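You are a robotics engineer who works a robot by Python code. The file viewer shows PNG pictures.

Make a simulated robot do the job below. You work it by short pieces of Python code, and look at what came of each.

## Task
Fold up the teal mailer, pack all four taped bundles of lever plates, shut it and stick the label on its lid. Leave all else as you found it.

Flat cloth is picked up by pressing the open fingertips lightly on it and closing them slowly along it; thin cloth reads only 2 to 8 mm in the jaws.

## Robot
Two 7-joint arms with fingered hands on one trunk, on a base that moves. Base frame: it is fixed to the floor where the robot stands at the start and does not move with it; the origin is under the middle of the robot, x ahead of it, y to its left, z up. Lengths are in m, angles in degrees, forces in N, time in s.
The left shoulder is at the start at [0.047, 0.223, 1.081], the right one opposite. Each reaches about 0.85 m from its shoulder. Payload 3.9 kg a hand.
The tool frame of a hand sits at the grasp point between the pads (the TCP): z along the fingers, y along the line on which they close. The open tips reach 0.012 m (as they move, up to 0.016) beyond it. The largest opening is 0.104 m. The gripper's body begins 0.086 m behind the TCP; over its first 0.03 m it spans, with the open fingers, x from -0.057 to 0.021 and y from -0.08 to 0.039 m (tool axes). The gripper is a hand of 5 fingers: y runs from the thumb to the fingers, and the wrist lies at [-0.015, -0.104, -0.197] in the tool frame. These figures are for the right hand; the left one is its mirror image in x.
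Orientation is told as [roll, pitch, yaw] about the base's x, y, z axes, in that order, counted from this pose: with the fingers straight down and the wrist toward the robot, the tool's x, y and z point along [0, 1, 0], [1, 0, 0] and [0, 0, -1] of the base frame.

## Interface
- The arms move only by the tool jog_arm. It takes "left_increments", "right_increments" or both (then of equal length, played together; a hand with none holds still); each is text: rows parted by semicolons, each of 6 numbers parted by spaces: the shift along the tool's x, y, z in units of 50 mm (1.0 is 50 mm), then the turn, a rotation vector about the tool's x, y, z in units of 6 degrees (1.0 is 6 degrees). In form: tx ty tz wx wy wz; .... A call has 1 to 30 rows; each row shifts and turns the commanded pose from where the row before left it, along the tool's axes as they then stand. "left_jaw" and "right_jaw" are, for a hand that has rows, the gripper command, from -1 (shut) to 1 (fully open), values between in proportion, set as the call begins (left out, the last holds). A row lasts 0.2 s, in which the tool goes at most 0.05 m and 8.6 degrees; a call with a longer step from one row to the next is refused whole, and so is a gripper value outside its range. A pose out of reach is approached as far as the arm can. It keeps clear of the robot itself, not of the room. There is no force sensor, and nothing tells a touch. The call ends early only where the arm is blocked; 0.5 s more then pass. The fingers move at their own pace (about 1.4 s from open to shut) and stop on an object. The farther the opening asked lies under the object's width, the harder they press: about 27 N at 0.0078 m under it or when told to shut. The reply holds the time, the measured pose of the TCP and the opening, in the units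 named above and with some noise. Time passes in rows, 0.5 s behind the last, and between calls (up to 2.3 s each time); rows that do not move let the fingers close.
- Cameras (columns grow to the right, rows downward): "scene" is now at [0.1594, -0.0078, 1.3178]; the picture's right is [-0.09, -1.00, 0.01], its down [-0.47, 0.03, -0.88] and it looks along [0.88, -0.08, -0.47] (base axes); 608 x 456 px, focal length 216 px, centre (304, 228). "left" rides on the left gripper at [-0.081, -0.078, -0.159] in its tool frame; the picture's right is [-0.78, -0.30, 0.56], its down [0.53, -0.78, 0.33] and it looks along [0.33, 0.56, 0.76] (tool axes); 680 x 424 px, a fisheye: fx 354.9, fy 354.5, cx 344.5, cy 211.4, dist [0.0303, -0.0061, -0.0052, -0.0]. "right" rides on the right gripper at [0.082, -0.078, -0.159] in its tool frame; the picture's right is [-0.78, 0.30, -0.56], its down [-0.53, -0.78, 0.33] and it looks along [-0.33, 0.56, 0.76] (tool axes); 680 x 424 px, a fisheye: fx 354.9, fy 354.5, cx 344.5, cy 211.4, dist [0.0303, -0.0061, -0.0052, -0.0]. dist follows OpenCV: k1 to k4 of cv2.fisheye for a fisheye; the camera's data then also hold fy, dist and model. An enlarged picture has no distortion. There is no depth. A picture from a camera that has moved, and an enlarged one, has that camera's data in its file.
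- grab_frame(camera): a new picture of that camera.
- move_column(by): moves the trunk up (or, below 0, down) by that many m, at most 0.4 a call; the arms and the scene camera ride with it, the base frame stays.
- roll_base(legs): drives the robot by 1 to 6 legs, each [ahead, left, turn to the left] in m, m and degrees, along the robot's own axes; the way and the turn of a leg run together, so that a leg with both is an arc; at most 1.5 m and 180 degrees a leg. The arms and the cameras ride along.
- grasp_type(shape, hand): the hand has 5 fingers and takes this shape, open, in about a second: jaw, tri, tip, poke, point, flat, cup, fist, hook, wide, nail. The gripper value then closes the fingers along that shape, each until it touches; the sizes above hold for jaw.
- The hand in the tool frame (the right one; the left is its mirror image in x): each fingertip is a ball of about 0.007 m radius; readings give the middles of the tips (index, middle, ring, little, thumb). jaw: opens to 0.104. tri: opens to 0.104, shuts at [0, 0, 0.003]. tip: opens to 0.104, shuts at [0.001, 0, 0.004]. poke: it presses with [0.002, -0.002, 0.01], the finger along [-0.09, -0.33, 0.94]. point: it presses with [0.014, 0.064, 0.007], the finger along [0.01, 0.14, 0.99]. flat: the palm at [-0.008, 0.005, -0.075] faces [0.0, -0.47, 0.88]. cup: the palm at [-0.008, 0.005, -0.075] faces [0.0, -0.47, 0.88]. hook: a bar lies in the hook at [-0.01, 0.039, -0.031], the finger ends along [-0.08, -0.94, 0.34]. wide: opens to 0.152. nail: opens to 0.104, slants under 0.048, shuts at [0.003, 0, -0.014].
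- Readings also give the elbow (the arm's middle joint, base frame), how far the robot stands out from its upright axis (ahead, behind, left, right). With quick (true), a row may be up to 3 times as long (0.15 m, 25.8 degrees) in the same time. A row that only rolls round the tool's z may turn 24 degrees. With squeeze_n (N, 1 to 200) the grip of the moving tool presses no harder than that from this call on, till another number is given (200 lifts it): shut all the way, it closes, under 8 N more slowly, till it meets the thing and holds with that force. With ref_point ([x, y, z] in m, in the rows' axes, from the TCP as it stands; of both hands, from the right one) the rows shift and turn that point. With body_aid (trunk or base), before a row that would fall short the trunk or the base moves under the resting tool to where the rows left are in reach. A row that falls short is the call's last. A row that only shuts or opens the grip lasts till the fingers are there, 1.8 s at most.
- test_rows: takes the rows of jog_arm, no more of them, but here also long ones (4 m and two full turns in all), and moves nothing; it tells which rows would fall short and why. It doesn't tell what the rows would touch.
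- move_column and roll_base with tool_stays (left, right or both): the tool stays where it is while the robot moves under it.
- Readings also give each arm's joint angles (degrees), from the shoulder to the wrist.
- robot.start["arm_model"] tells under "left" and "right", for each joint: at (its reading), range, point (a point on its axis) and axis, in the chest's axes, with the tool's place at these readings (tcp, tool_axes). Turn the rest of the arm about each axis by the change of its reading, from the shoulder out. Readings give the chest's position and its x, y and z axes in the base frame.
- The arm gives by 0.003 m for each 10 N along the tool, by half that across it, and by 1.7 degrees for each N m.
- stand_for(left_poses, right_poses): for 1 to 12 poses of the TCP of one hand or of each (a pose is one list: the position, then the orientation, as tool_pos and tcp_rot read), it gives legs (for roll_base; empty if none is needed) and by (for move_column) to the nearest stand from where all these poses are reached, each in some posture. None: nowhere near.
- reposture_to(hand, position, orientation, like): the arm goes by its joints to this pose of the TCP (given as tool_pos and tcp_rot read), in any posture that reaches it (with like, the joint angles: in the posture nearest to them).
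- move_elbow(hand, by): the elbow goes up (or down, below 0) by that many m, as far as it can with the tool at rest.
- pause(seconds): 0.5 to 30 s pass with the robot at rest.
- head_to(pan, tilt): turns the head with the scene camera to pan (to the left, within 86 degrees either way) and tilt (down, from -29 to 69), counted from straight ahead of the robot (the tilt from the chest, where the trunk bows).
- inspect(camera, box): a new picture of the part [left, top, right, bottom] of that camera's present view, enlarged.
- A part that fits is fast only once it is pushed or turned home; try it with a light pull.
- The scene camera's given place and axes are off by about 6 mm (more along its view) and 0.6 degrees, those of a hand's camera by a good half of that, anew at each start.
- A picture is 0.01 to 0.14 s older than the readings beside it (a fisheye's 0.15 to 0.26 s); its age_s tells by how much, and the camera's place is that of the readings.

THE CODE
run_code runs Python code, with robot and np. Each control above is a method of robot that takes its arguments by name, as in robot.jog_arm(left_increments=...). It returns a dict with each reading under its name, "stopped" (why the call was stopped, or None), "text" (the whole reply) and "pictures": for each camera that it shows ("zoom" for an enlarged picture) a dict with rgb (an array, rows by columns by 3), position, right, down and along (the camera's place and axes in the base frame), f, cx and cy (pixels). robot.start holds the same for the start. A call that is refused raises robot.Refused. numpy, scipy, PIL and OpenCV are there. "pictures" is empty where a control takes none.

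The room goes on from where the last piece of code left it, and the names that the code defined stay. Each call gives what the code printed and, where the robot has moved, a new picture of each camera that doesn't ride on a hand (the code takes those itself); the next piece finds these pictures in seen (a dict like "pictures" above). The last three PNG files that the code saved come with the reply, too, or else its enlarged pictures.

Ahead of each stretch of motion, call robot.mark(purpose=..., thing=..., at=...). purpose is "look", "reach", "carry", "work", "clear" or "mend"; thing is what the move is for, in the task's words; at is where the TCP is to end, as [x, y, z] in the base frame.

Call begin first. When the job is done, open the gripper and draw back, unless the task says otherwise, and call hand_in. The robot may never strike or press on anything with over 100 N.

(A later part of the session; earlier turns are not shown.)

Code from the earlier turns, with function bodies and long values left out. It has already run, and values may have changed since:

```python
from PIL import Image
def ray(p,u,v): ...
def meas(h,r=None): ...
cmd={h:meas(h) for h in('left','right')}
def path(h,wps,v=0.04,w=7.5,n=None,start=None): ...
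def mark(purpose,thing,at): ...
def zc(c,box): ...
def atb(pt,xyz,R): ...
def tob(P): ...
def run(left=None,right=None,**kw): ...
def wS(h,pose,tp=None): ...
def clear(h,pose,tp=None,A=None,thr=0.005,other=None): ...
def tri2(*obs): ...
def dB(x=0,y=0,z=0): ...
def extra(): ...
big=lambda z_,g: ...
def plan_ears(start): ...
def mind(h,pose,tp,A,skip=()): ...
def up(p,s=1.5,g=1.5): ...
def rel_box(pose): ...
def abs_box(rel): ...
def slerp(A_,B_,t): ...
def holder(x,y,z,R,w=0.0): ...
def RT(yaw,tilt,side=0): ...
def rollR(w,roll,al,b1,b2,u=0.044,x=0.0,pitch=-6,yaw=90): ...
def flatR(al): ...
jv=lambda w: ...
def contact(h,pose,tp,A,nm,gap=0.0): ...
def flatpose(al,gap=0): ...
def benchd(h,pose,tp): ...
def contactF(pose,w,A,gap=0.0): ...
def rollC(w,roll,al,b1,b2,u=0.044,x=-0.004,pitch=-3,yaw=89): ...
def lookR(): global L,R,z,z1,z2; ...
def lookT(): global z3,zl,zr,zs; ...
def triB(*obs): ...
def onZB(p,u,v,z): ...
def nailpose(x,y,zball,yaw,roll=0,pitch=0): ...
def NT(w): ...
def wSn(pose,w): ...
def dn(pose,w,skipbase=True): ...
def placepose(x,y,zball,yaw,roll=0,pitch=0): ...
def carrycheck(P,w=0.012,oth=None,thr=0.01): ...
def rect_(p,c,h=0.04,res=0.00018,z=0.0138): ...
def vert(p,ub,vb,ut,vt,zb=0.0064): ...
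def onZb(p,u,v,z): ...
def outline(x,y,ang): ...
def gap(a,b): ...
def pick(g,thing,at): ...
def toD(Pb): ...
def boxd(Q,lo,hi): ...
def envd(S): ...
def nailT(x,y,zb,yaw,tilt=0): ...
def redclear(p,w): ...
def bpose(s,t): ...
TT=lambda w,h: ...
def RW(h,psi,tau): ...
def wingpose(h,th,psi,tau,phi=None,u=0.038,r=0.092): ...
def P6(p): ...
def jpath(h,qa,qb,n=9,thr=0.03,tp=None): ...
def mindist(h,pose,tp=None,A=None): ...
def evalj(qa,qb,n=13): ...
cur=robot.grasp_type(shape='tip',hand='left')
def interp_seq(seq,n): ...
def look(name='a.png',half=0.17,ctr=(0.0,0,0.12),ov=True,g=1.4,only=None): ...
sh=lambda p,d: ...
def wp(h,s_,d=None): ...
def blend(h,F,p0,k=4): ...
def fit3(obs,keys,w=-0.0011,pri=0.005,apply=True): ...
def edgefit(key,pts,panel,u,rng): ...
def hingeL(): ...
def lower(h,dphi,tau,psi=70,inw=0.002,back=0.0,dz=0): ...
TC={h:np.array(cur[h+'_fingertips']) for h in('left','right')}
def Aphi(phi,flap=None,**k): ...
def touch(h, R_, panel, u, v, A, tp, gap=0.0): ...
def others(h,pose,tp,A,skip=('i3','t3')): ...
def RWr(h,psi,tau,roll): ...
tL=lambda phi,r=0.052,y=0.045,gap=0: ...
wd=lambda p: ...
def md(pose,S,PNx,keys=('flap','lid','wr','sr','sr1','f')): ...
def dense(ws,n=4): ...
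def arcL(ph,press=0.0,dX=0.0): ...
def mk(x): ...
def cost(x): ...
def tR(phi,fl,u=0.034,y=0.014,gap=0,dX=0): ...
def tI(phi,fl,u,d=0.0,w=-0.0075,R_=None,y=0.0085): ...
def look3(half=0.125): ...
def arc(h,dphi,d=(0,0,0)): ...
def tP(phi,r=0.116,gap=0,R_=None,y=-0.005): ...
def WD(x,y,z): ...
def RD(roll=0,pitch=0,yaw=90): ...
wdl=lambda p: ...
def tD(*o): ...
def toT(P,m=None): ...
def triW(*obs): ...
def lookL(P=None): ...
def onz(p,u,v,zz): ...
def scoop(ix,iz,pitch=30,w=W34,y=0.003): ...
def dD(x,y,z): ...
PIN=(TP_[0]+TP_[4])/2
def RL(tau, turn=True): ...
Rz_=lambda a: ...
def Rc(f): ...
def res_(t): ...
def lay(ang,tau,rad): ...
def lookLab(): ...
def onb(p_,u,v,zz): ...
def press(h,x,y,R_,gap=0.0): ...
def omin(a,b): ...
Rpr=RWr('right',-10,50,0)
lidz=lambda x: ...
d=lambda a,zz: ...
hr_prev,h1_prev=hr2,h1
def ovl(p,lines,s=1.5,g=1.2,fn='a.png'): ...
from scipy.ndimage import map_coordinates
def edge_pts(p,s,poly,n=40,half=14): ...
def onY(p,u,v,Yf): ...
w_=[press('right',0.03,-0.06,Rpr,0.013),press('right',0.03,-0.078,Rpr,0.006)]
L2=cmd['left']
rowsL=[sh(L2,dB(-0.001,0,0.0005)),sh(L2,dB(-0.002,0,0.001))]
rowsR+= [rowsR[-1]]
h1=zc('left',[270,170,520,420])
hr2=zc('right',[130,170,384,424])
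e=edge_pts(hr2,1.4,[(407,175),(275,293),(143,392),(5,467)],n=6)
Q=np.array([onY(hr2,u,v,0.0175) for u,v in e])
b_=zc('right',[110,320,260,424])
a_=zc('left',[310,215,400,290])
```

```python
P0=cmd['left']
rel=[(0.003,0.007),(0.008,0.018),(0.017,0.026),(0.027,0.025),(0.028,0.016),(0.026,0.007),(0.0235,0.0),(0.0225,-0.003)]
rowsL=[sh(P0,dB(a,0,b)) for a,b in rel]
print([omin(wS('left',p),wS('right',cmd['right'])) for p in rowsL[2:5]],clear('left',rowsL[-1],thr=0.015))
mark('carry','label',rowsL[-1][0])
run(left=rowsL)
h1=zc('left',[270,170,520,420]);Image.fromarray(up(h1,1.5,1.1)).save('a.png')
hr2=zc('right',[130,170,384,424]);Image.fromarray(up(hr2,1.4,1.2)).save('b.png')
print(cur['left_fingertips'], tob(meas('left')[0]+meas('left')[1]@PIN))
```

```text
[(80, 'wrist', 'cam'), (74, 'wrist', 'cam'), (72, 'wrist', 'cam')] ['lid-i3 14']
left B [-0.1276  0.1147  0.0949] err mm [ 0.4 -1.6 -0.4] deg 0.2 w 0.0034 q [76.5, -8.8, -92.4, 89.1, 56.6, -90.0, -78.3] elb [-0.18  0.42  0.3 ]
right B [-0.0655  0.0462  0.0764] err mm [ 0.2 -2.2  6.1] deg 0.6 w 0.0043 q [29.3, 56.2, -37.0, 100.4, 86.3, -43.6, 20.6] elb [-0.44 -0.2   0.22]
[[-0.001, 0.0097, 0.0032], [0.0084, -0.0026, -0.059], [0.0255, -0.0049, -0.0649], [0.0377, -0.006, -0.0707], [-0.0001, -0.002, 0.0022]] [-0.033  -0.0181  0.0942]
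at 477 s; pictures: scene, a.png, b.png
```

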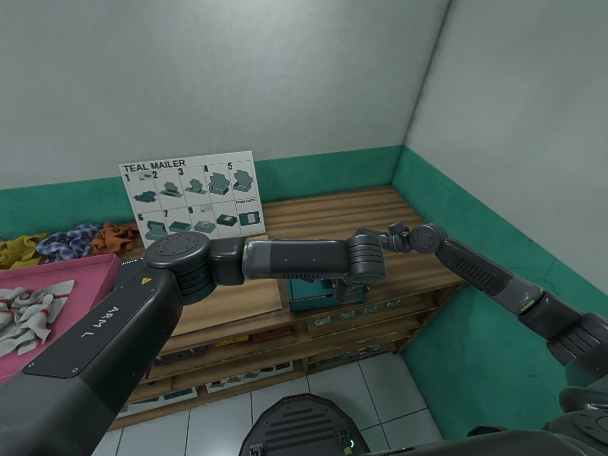

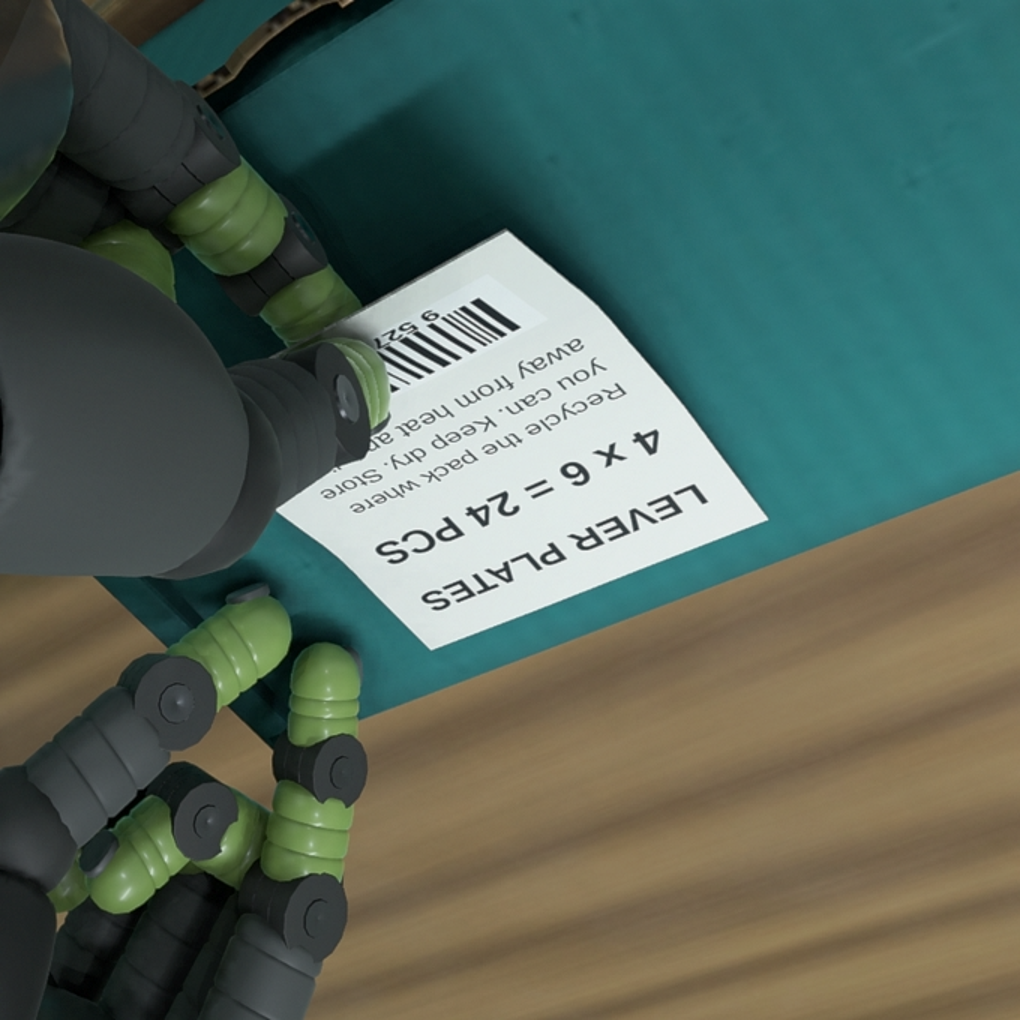

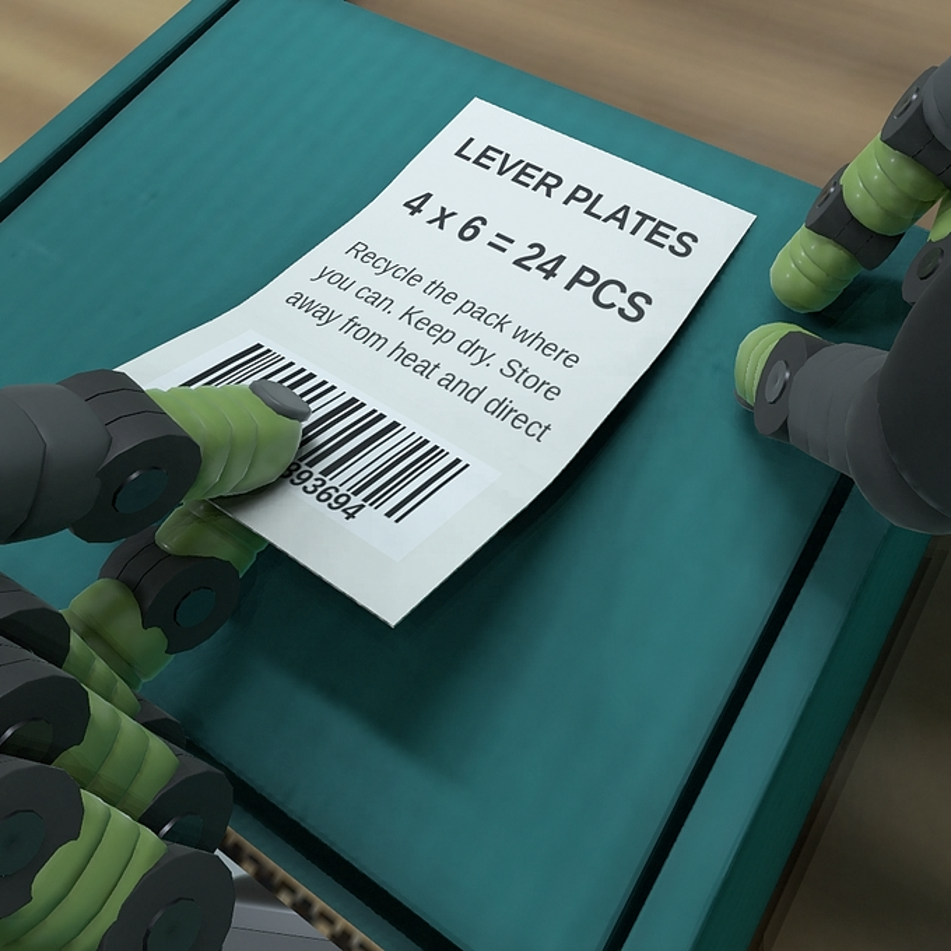

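```python
for nm,a,b in [('far-left',(768,519),(475,97)),('far-right',(431,650),(756,214))]:
    q,e=tri2((h1,a[0]/1.5,a[1]/1.5),(hr2,b[0]/1.4,b[1]/1.4));print(nm,q,e,'over lid',round(q[2]-lidz(q[0]),4))
xr,yr=0.032,-0.019
rowsR=[press('right',0.03,-0.078,Rpr,0.002)]+path('right',[press('right',xr,-0.062,Rpr,0.013),press('right',xr,-0.035,Rpr,0.015),press('right',xr,yr,Rpr,0.008)],v=0.022,start=press('right',0.03,-0.078,Rpr,0.002))+[press('right',xr,yr,Rpr,g) for g in(0.0,-0.005,-0.008,-0.008,-0.008,-0.008)]
print(len(rowsR),min(omin(wS('right',p),wS('left',cmd['left']))[0] for p in rowsR))
mark('work','label',rowsR[-1][0])
run(right=rowsR,squeeze_n=200)
h1=zc('left',[270,170,520,420]);Image.fromarray(up(h1,1.5,1.1)).save('a.png')
hr2=zc('right',[130,170,384,424]);Image.fromarray(up(hr2,1.4,1.2)).save('b.png')
def tipsz():
    for h in('left','right'):
        tp=cur[h+'_fingertips'];p,R=meas(h)
        for i in (0,4): 
            P=p+R@np.array(tp[i]);q=tob(P);print(h,i,np.array(tp[i]),q.round(4),'over lid',round(q[2]-0.007-lidz(q[0]),4))
tipsz()
```

```text
far-left [0.0501 0.0183 0.0663] [np.float64(0.6), np.float64(0.6)] over lid -0.0008
far-right [ 0.0501 -0.0573  0.0658] [np.float64(0.8), np.float64(0.8)] over lid -0.0013
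11 36
left B [-0.1267  0.1155  0.0936] err mm [ 1.3 -0.8 -1.7] deg 0.1 w 0.0036 q [76.4, -8.8, -92.4, 89.0, 56.6, -90.0, -78.4] elb [-0.18  0.42  0.3 ]
right B [-0.0551  0.1066  0.0756] err mm [ 3.9 -0.5  7.2] deg 0.7 w 0.007 q [32.2, 49.7, -40.9, 103.2, 73.5, -44.1, 32.5] elb [-0.42 -0.18  0.2 ]
left 0 [-0.001   0.0097  0.0032] [-0.0382 -0.0179  0.0838] over lid 0.0137
left 4 [-0.0001 -0.002   0.0022] [-0.0323 -0.018   0.094 ] over lid 0.0236
right 0 [0.0018 0.0058 0.0025] [ 0.042  -0.0173  0.0749] over lid 0.0012
right 4 [ 0.0013 -0.007   0.0029] [ 0.0295 -0.0197  0.0742] over lid 0.001
at 479 s; pictures: scene, a.png, b.png
```

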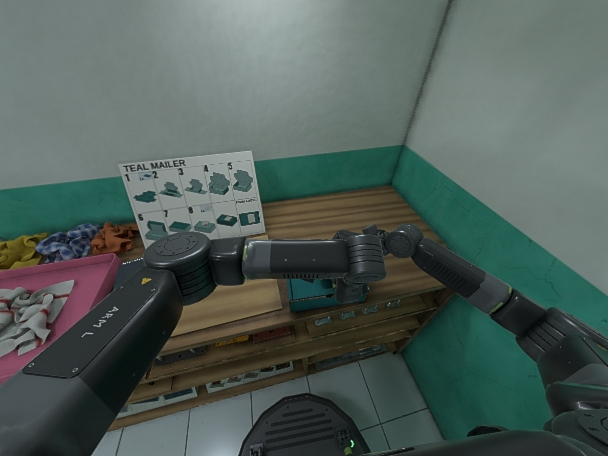

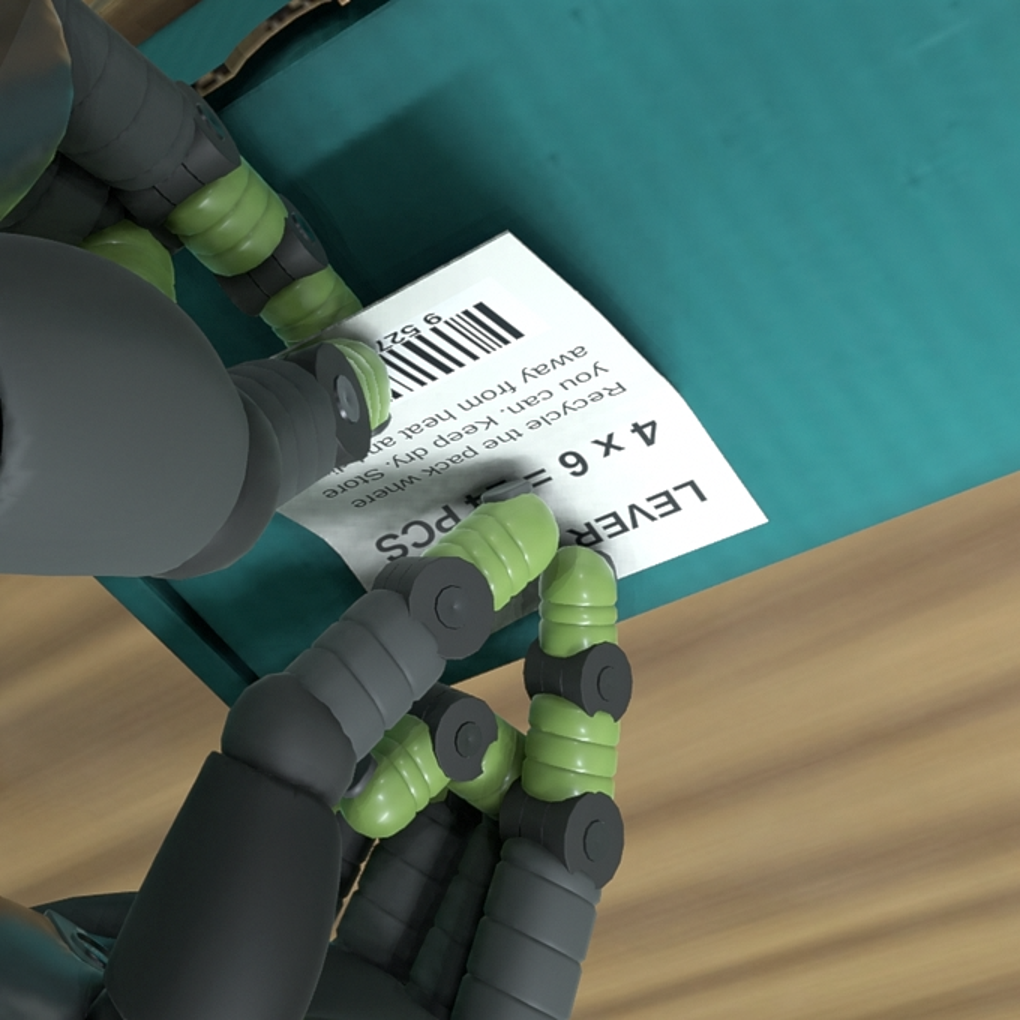

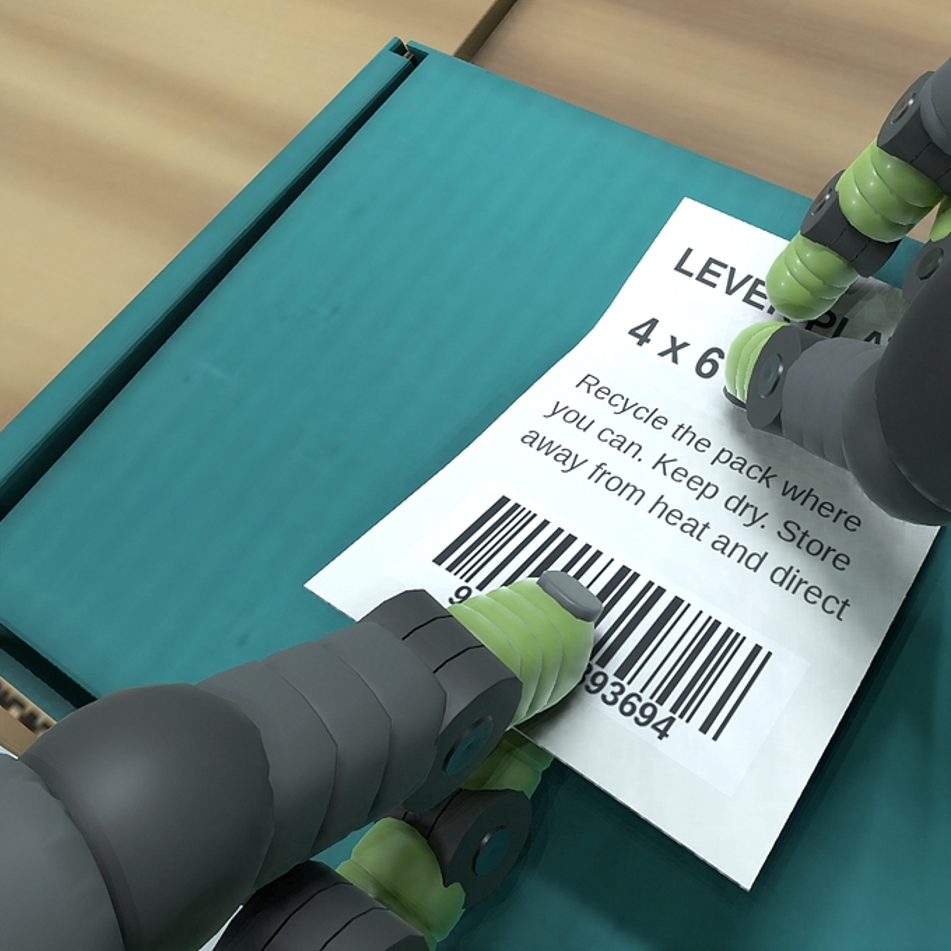

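```python
rowsR=[press('right',xr,yr,Rpr,-0.002),press('right',xr-0.001,yr,Rpr,0.006),press('right',0.024,-0.024,Rpr,0.014),press('right',0.017,-0.028,Rpr,0.016)]
print(min(omin(wS('right',p),wS('left',cmd['left'])) for p in rowsR))
mark('work','label',rowsR[-1][0])
run(right=rowsR)
h1=zc('left',[270,170,520,420]);Image.fromarray(up(h1,1.5,1.1)).save('a.png')
hr2=zc('right',[130,170,384,424]);Image.fromarray(up(hr2,1.4,1.2)).save('b.png')
```

```text
(29, 'cam', 'wrist')
left B [-0.1265  0.1151  0.0938] err mm [ 1.4 -1.2 -1.5] deg 0.1 w 0.0032 q [76.5, -8.8, -92.4, 89.1, 56.7, -90.0, -78.3] elb [-0.18  0.42  0.3 ]
right B [-0.0755  0.0976  0.0919] err mm [-0.8 -1.8  0.2] deg 0.3 w 0.0043 q [31.6, 54.4, -40.3, 108.8, 74.1, -44.6, 35.9] elb [-0.43 -0.2   0.22]
at 481 s; pictures: scene, a.png, b.png
```

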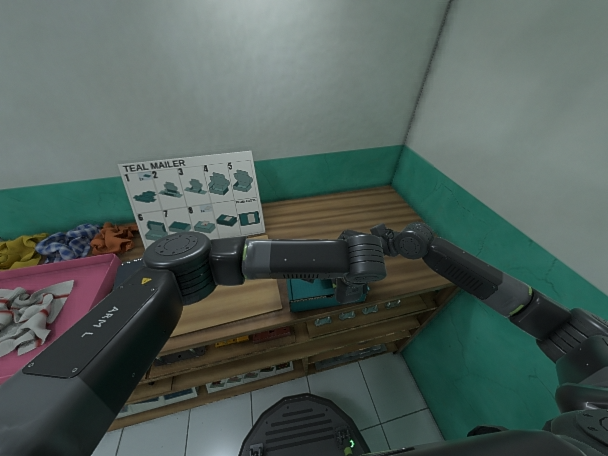

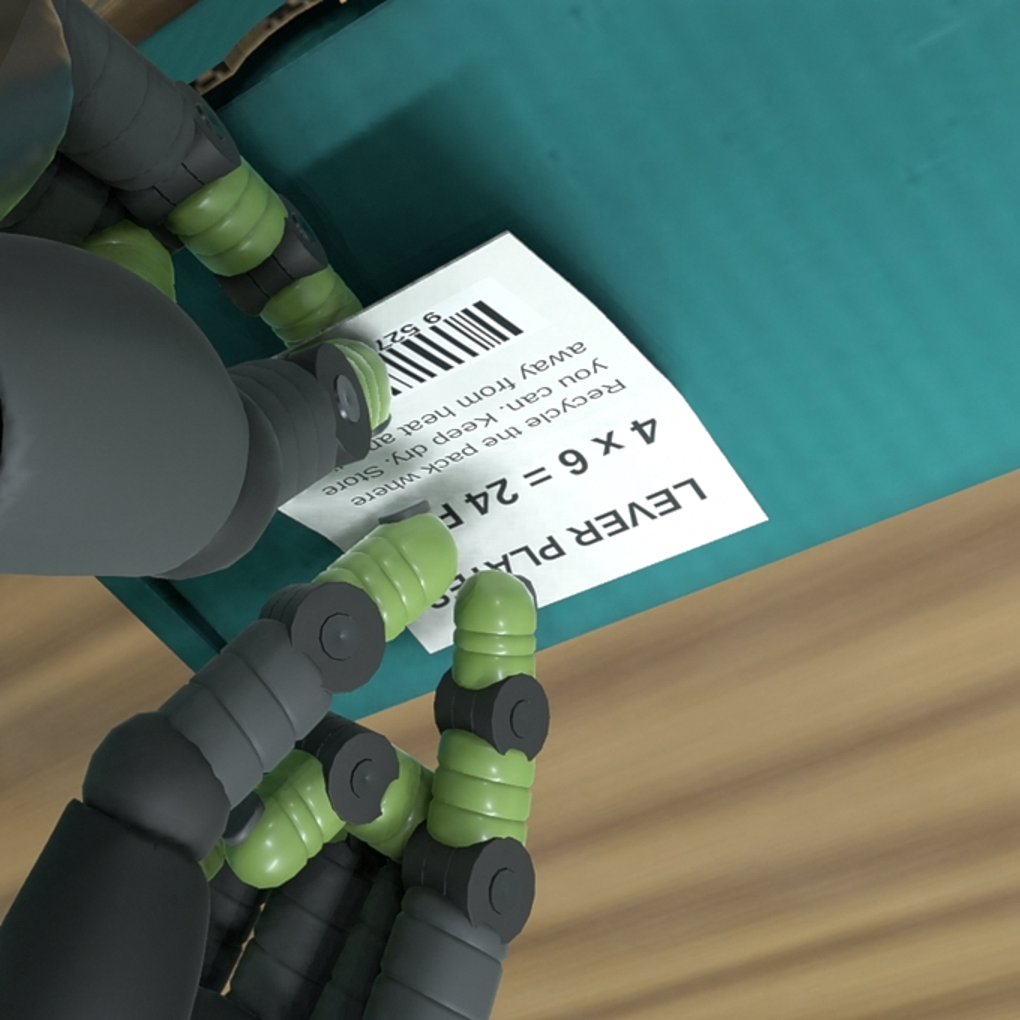

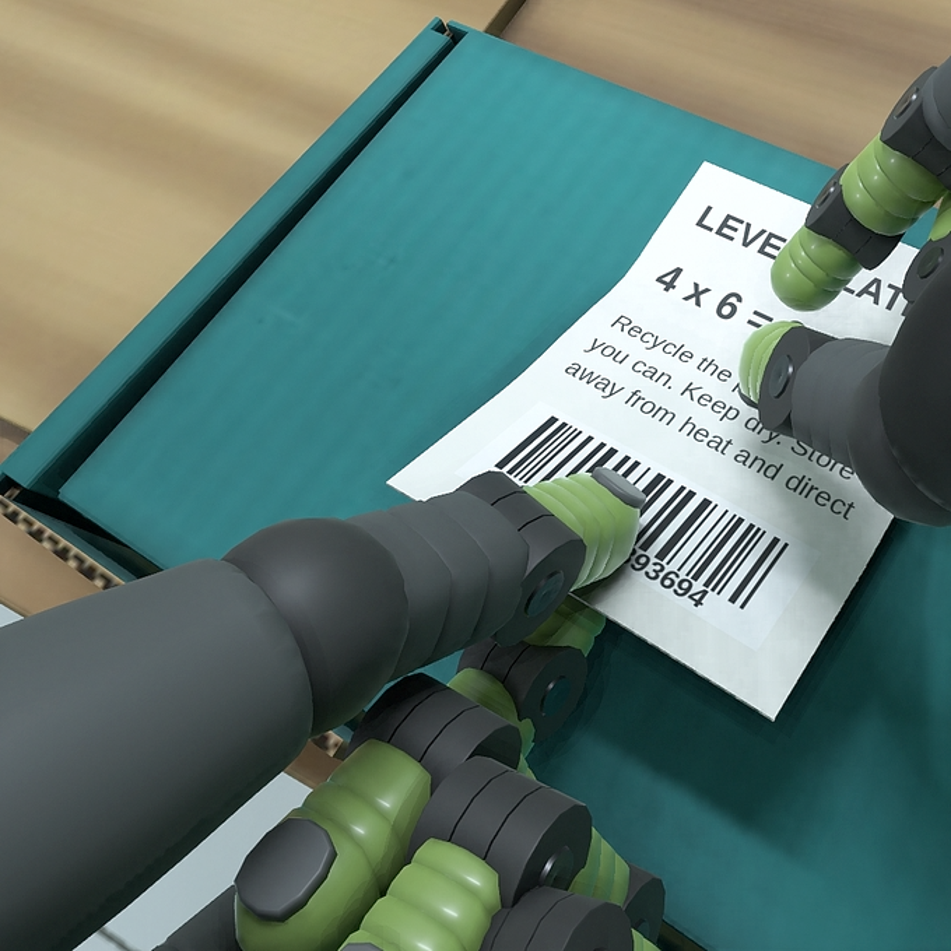

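```python
tpl=np.array(cur['left_fingertips']);PIN2=tpl[[0,4]].mean(0);print(PIN2)
pc=tob(cmd['left'][0]+cmd['left'][1]@PIN2);pm=tob(meas('left')[0]+meas('left')[1]@PIN2);print(pc,pm)
Rbase=cmd['left'][1]
def Rtau(tau): 
    return RL(tau)@RL(35).T@Rbase
H1=np.array([0.0167,lidz(0.0167)+0.0005]);L3=0.0235
def low(s2,s3,tau):
    x=H1[0]-0.0333*np.cos(np.radians(s2))-L3*np.cos(np.radians(s3));zz=H1[1]+0.0333*np.sin(np.radians(s2))+L3*np.sin(np.radians(s3))
    return atb(PIN2,(x,pc[1],zz),Rtau(tau))
print(tob(low(20,28,35)[0]+Rtau(35)@PIN2))
def opened(w):
    t=tpl.copy();t[0]=[-0.001,w/2+0.005,0.003];t[4]=[0,-w/2-0.004,0.0025];return t
for tau in (42,46,50):
    p=low(-2.6,tau-5,tau)
    print('tau',tau,clear('left',p,thr=0.012))
    for x,y in[(0.004,-0.02),(0.004,-0.035),(0.004,-0.045),(0.009,-0.035)]:
        pr=press('right',x,y,Rpr,-0.002);to=opened(0.026);po=(p[0]+p[1]@(tpl[0]-to[0]),p[1])
        print('  ',x,y,omin(wS('right',pr),wS('left',p)),omin(wS('right',pr),wS('left',po,to)))
```

```text
[-0.0006  0.0039  0.0027]
[-0.0366 -0.0172  0.0905] [-0.0351 -0.0183  0.0891]
[-0.0353 -0.0172  0.0885]
tau 42 ['f-m1 11', 'f-m2 11', 'lid-i3 3', 'lid-i2 11']
   0.004 -0.02 (-1, 'cam', 'wrist') (-3, 'cam', 'wrist')
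   0.004 -0.035 (11, 'cam', 'wrist') (10, 'cam', 'wrist')
   0.004 -0.045 (20, 'cam', 'wrist') (19, 'cam', 'wrist')
   0.009 -0.035 (14, 'cam', 'wrist') (12, 'cam', 'wrist')
tau 46 ['lid-i3 4']
   0.004 -0.02 (-7, 'cam', 'wrist') (-7, 'cam', 'wrist')
   0.004 -0.035 (6, 'cam', 'wrist') (7, 'cam', 'wrist')
   0.004 -0.045 (16, 'cam', 'wrist') (16, 'cam', 'wrist')
   0.009 -0.035 (8, 'cam', 'wrist') (8, 'cam', 'wrist')
tau 50 ['lid-i3 6']
   0.004 -0.02 (-10, 'cam', 'wrist') (-9, 'cam', 'wrist')
   0.004 -0.035 (4, 'cam', 'wrist') (6, 'cam', 'wrist')
   0.004 -0.045 (14, 'cam', 'wrist') (15, 'cam', 'wrist')
   0.009 -0.035 (5, 'cam', 'wrist') (6, 'cam', 'wrist')
at 481 s; pictures: none, as the robot has not moved
```

```python
p=low(-2.6,41,46);to=opened(0.026);po=(p[0]+p[1]@(tpl[0]-to[0]),p[1])
SL=wS('left',p);SLo=wS('left',po,to)
for psi in (-20,-10,0):
  for tau in (38,44,50):
    for roll in (0,):
        R_=RWr('right',psi,tau,roll);pr=press('right',0.004,-0.032,R_,-0.002)
        S=wS('right',pr);b=TC['right'][[0,4]]@R_.T
        print(psi,tau,roll,omin(S,SL),omin(S,SLo),[c for c in clear('right',pr,thr=0.008)],round(wd(pr),3),[tob(pr[0]+q).round(3)[:2].tolist() for q in b])
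```

```text
-20 38 0 (21, 't3', 't3') (23, 't3', 't3') ['b-l1 7', 'ebr-l1 7', 'lid-l1 -5', 'lid-l2 -5', 'wr-l2 1', 'wr-l3 1', 'sr-l1 5', 'sr-l3 6', 'sr1-l1 -1', 'sr1-l3 0', 'sr2-l1 0', 'sr2-l2 0'] 0.457 [[0.013, -0.028], [-0.005, -0.036]]
-20 44 0 (21, 't3', 't3') (22, 't3', 't3') ['lid-i3 -3', 'lid-t3 -2', 'wr-l1 7', 'wr-l2 7', 'sr1-l2 6', 'sr1-l3 6', 'sr2-l2 6', 'sr2-l3 6'] 0.443 [[0.013, -0.028], [-0.005, -0.036]]
-20 50 0 (18, 'cam', 'wrist') (17, 'cam', 'wrist') ['lid-i3 -3', 'lid-t3 -2'] 0.429 [[0.013, -0.028], [-0.005, -0.036]]
-10 38 0 (20, 't3', 't3') (21, 't3', 't3') ['ebr-l1 5', 'ebr-l2 5', 'lid-l1 -5', 'lid-l2 -5', 'wr-l1 -2', 'wr-l2 -2', 'sr-l1 1', 'sr-l3 4', 'sr1-l1 -3', 'sr1-l2 -3', 'sr2-l1 -3', 'sr2-l2 -3'] 0.427 [[0.013, -0.03], [-0.005, -0.034]]
-10 44 0 (19, 't3', 't3') (20, 't3', 't3') ['lid-i3 -3', 'lid-t3 -2', 'wr-l1 5', 'wr-l2 5', 'sr1-l1 2', 'sr1-l2 2', 'sr2-l1 3', 'sr2-l2 3'] 0.414 [[0.013, -0.03], [-0.005, -0.034]]
-10 50 0 (3, 'cam', 'wrist') (3, 'cam', 'wrist') ['lid-i3 -3', 'lid-t3 -2'] 0.402 [[0.013, -0.03], [-0.005, -0.034]]
0 38 0 (17, 't3', 't3') (19, 't3', 't3') ['ebr-l1 3', 'ebr-l2 3', 'lid-l1 -3', 'lid-l2 -3', 'wr-l1 -2', 'wr-l2 -2', 'sr-l1 -1', 'sr-l2 -1', 'sr1-l1 -7', 'sr1-l2 -7', 'sr2-l1 -5', 'sr2-l2 -5'] 0.397 [[0.013, -0.031], [-0.005, -0.033]]
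0 44 0 (7, 'cam', 'wrist') (7, 'cam', 'wrist') ['lid-i3 -3', 'lid-t3 -2', 'wr-l1 5', 'wr-l2 5', 'sr-l1 5', 'sr-l2 5', 'sr1-l1 0', 'sr1-l2 0', 'sr2-l1 2', 'sr2-l2 2'] 0.386 [[0.013, -0.031], [-0.005, -0.033]]
0 50 0 (-13, 'cam', 'wrist') (-12, 'cam', 'wrist') ['lid-i3 -3', 'lid-t3 -2', 'sr1-l1 7', 'sr1-l2 7'] 0.376 [[0.013, -0.031], [-0.005, -0.033]]
at 481 s; pictures: none, as the robot has not moved
```

```python
Rq=RWr('right',-24,49,0)
to=opened(0.024)
ic=tob(cmd['left'][0]+cmd['left'][1]@tpl[0]);print('index cmd',ic)
def idx(x,zz,tau,t=to): return atb(t[0],(x,ic[1],zz),Rtau(tau))
mid=lambda f:np.array([tpl[0]*(1-f)+to[0]*f])
rowsL=[idx(ic[0],ic[2],35,mid(0.5)),idx(ic[0],ic[2],35),idx(ic[0],ic[2],35),idx(ic[0]+0.0005,ic[2]-0.001,35.5),idx(-0.0385,0.0815,37),idx(-0.038,0.079,39),idx(-0.0372,0.0775,40)]
rowsR=path('right',[press('right',0.006,-0.029,Rq,0.014)],n=7)
for a,b in list(zip(rowsL,rowsR))[::2]: print(clear('left',a,to,thr=0.012),omin(wS('right',b),wS('left',a,to)))
run(left=rowsL,right=rowsR+[press('right',0.003,-0.028,Rq,-0.008)],test=True)
```

```text
index cmd [-0.0395 -0.0172  0.0854]
['lid-i3 11'] (22, 't2', 't3')
[] (21, 't3', 't3')
['lid-i3 10'] (18, 't3', 't3')
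['lid-i3 6'] (14, 't3', 't3')
left n 8 end q [ 76.  -8. -90.  86.  61. -89. -83.] maxerr 0.0001 q6min -90.0 elbow Y min 0.416 z min 0.300
right n 8 end q [ 33.  51. -41.  99.  92. -50.   9.] maxerr 0.0001 q6min -52.0 elbow Y min -0.199 z min 0.205
every row is in reach
left fingertips at the last pose, as now bent (base frame): [[0.601, 0.129, 0.884], [0.563, 0.112, 0.933], [0.564, 0.096, 0.94], [0.564, 0.084, 0.944], [0.607, 0.13, 0.893]]
right fingertips at the last pose, as now bent (base frame): [[0.645, 0.131, 0.867], [0.659, 0.091, 0.899], [0.666, 0.074, 0.896], [0.672, 0.063, 0.893], [0.63, 0.119, 0.868]]
at 481 s; pictures: scene
```

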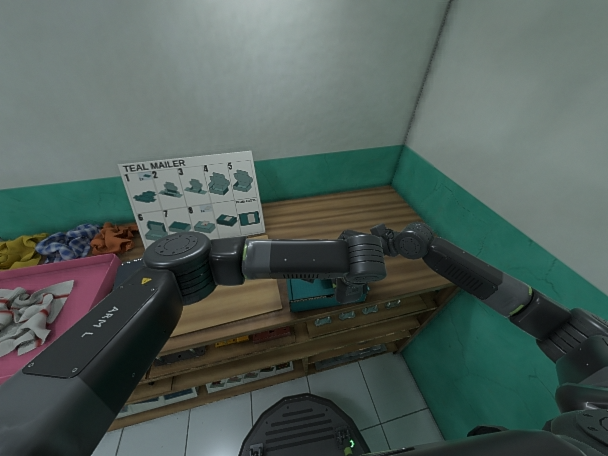

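```python
mark('work','label',rowsL[-1][0])
run(left=rowsL,right=rowsR,left_jaw=jv(0.024))
h1=zc('left',[270,170,520,420]);Image.fromarray(up(h1,1.5,1.1)).save('a.png')
hr2=zc('right',[130,170,384,424]);Image.fromarray(up(hr2,1.4,1.2)).save('b.png')
tipsz()
```

```text
left B [-0.1194  0.1155  0.0904] err mm [ 0.5 -0.7 -2.1] deg 0.0 w 0.0278 q [76.1, -8.3, -89.8, 85.5, 61.2, -89.4, -82.9] elb [-0.18  0.42  0.3 ]
right B [-0.0851  0.0983  0.0888] err mm [ 0.2 -1.1 -0.3] deg 0.1 w 0.0043 q [34.5, 51.7, -40.1, 100.4, 92.4, -52.0, 11.6] elb [-0.41 -0.19  0.21]
left 0 [-0.0002  0.0244  0.0034] [-0.041  -0.0192  0.0696] over lid -0.0003
left 4 [ 0.0001 -0.0193  0.0035] [-0.0129 -0.0163  0.1029] over lid 0.0317
right 0 [0.0015 0.0092 0.0041] [ 0.0145 -0.0248  0.0867] over lid 0.0142
right 4 [-0.0003 -0.0091  0.0024] [-0.0012 -0.0345  0.0868] over lid 0.015
at 483 s; pictures: scene, a.png, b.png
```

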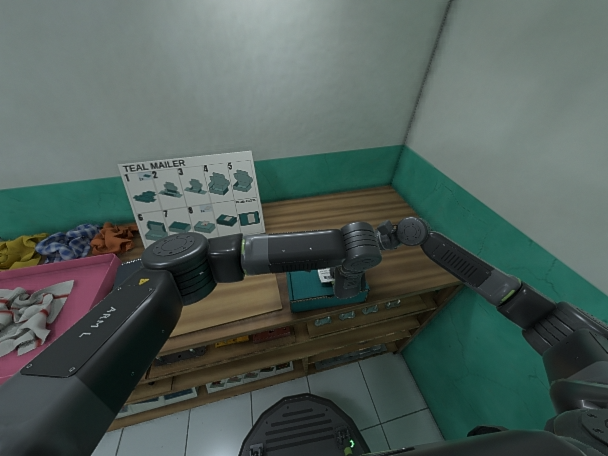

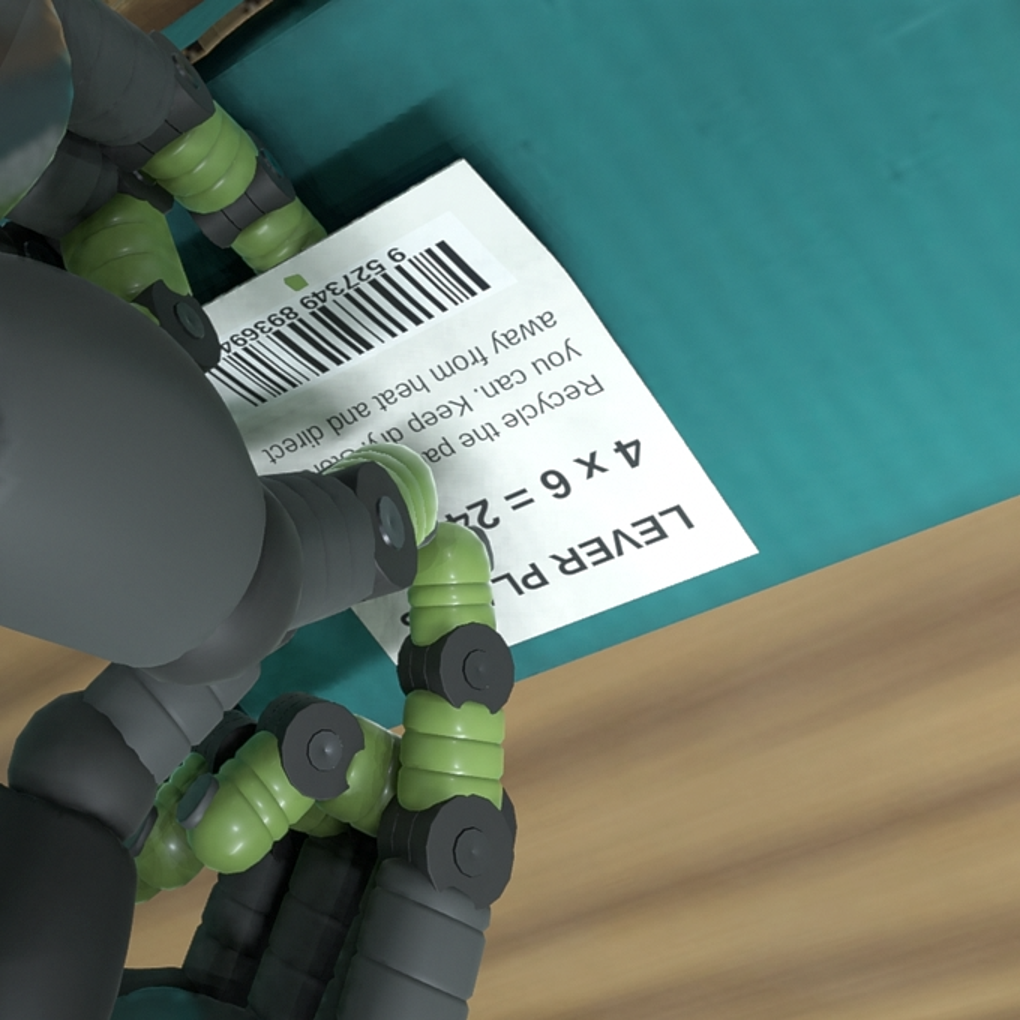

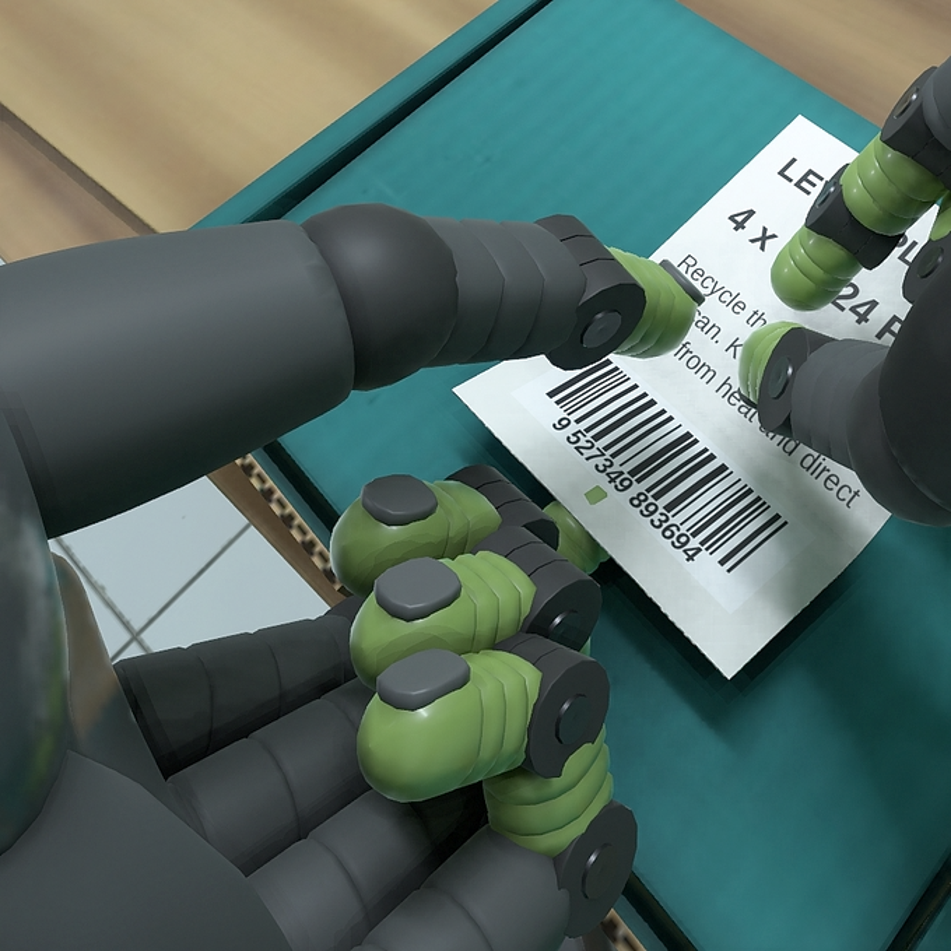

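```python
x2,y2=0.002,-0.028
rowsR=[press('right',x2+0.002,y2,Rq,0.007)]+[press('right',x2,y2,Rq,g) for g in(0.0,-0.005,-0.008,-0.008,-0.008)]
print(min(omin(wS('right',p),wS('left',cmd['left'])) for p in rowsR))
mark('work','label',rowsR[-1][0])
run(right=rowsR)
h1=zc('left',[270,170,520,420]);Image.fromarray(up(h1,1.5,1.1)).save('a.png')
hr2=zc('right',[130,170,384,424]);Image.fromarray(up(hr2,1.4,1.2)).save('b.png')
tipsz()
```

```text
(16, 't3', 't3')
left B [-0.1208  0.1156  0.0901] err mm [-0.9 -0.6 -2.4] deg 0.0 w 0.0283 q [76.0, -8.4, -90.0, 85.4, 61.0, -89.3, -82.8] elb [-0.18  0.42  0.3 ]
right B [-0.089   0.0999  0.075 ] err mm [ 0.2 -0.8  8.1] deg 0.8 w 0.0037 q [32.4, 51.1, -40.0, 99.5, 92.8, -50.2, 9.2] elb [-0.42 -0.19  0.21]
left 0 [-0.0004  0.023   0.0039] [-0.0412 -0.0189  0.07  ] over lid 0.0001
left 4 [ 0.0001 -0.0193  0.0035] [-0.0143 -0.0163  0.1026] over lid 0.0315
right 0 [0.0009 0.0091 0.004 ] [ 0.0106 -0.024   0.0727] over lid 0.0004
right 4 [ 0.0022 -0.0097  0.0024] [-0.0066 -0.0317  0.0746] over lid 0.0031
at 484 s; pictures: scene, a.png, b.png
```

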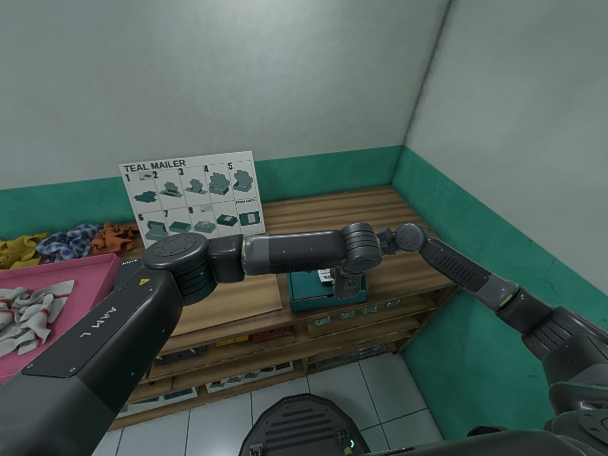

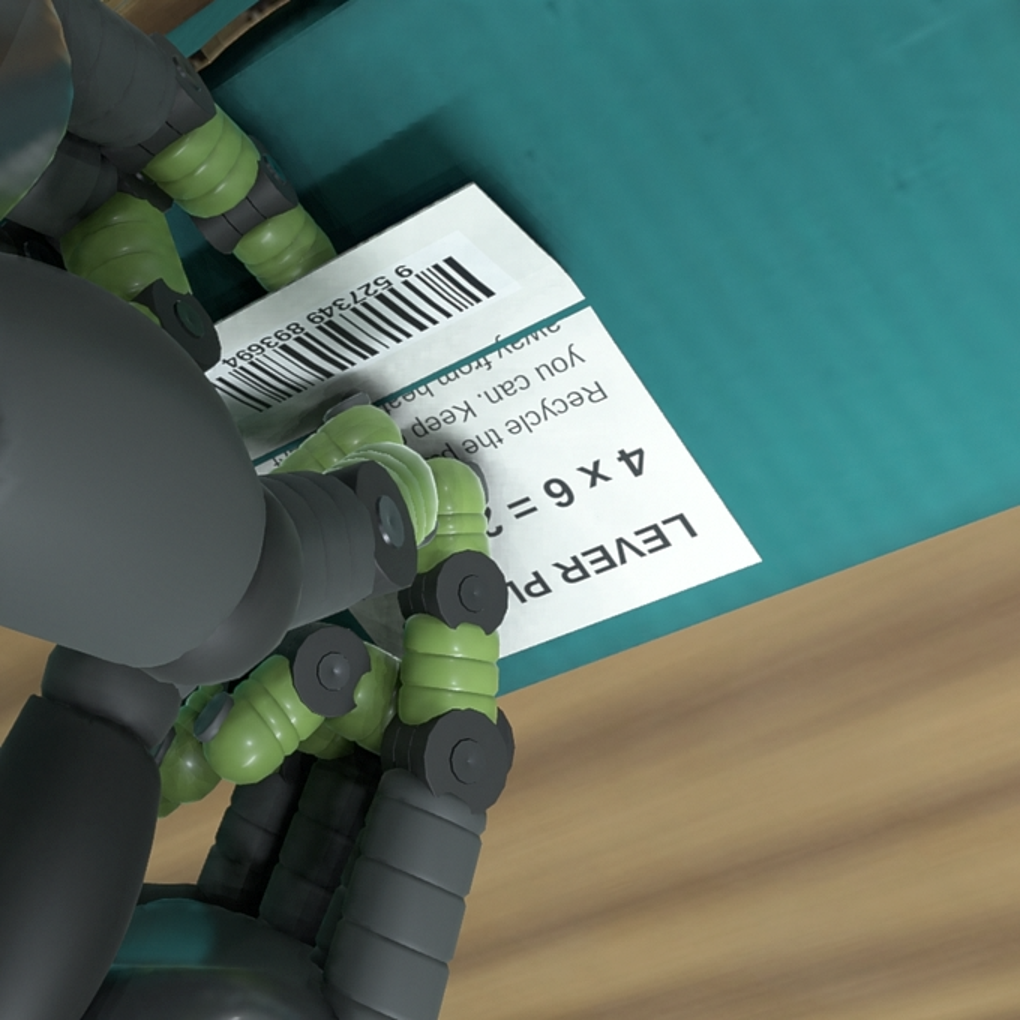

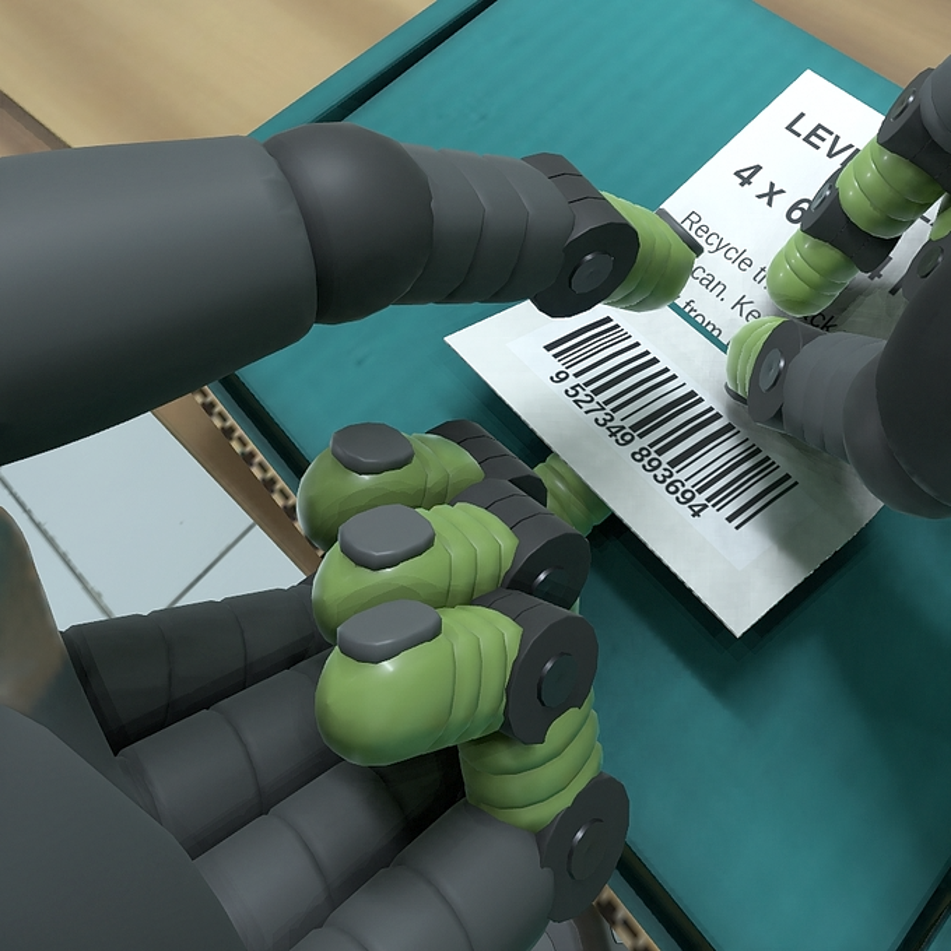

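```python
L3_=cmd['left']
rowsL=[sh(L3_,dB(-a,0,b)) for a,b in[(0.001,0.001),(0.003,0.002),(0.0055,0.0025),(0.008,0.003)]]
mark('clear','label',rowsL[-1][0])
run(left=rowsL)
h1=zc('left',[270,170,520,420]);Image.fromarray(up(h1,1.5,1.1)).save('a.png')
hr2=zc('right',[130,170,384,424]);Image.fromarray(up(hr2,1.4,1.2)).save('b.png')
tipsz()
```

```text
left B [-0.1286  0.1177  0.0937] err mm [-0.7  0.8 -1.8] deg 0.2 w 0.0237 q [76.1, -8.2, -89.9, 87.1, 61.0, -90.2, -81.5] elb [-0.18  0.42  0.3 ]
right B [-0.0886  0.0999  0.0756] err mm [ 0.6 -0.9  8.7] deg 0.7 w 0.0063 q [32.5, 51.1, -40.0, 99.5, 92.8, -50.4, 9.5] elb [-0.42 -0.19  0.21]
left 0 [0.0005 0.0189 0.0038] [-0.0465 -0.018   0.0768] over lid 0.0072
left 4 [ 0.0001 -0.0193  0.0035] [-0.0223 -0.0149  0.1062] over lid 0.0355
right 0 [0.0011 0.0087 0.0032] [ 0.0108 -0.0245  0.074 ] over lid 0.0017
right 4 [ 0.0013 -0.0089  0.0018] [-0.005  -0.0323  0.075 ] over lid 0.0035
at 486 s; pictures: scene, a.png, b.png
```

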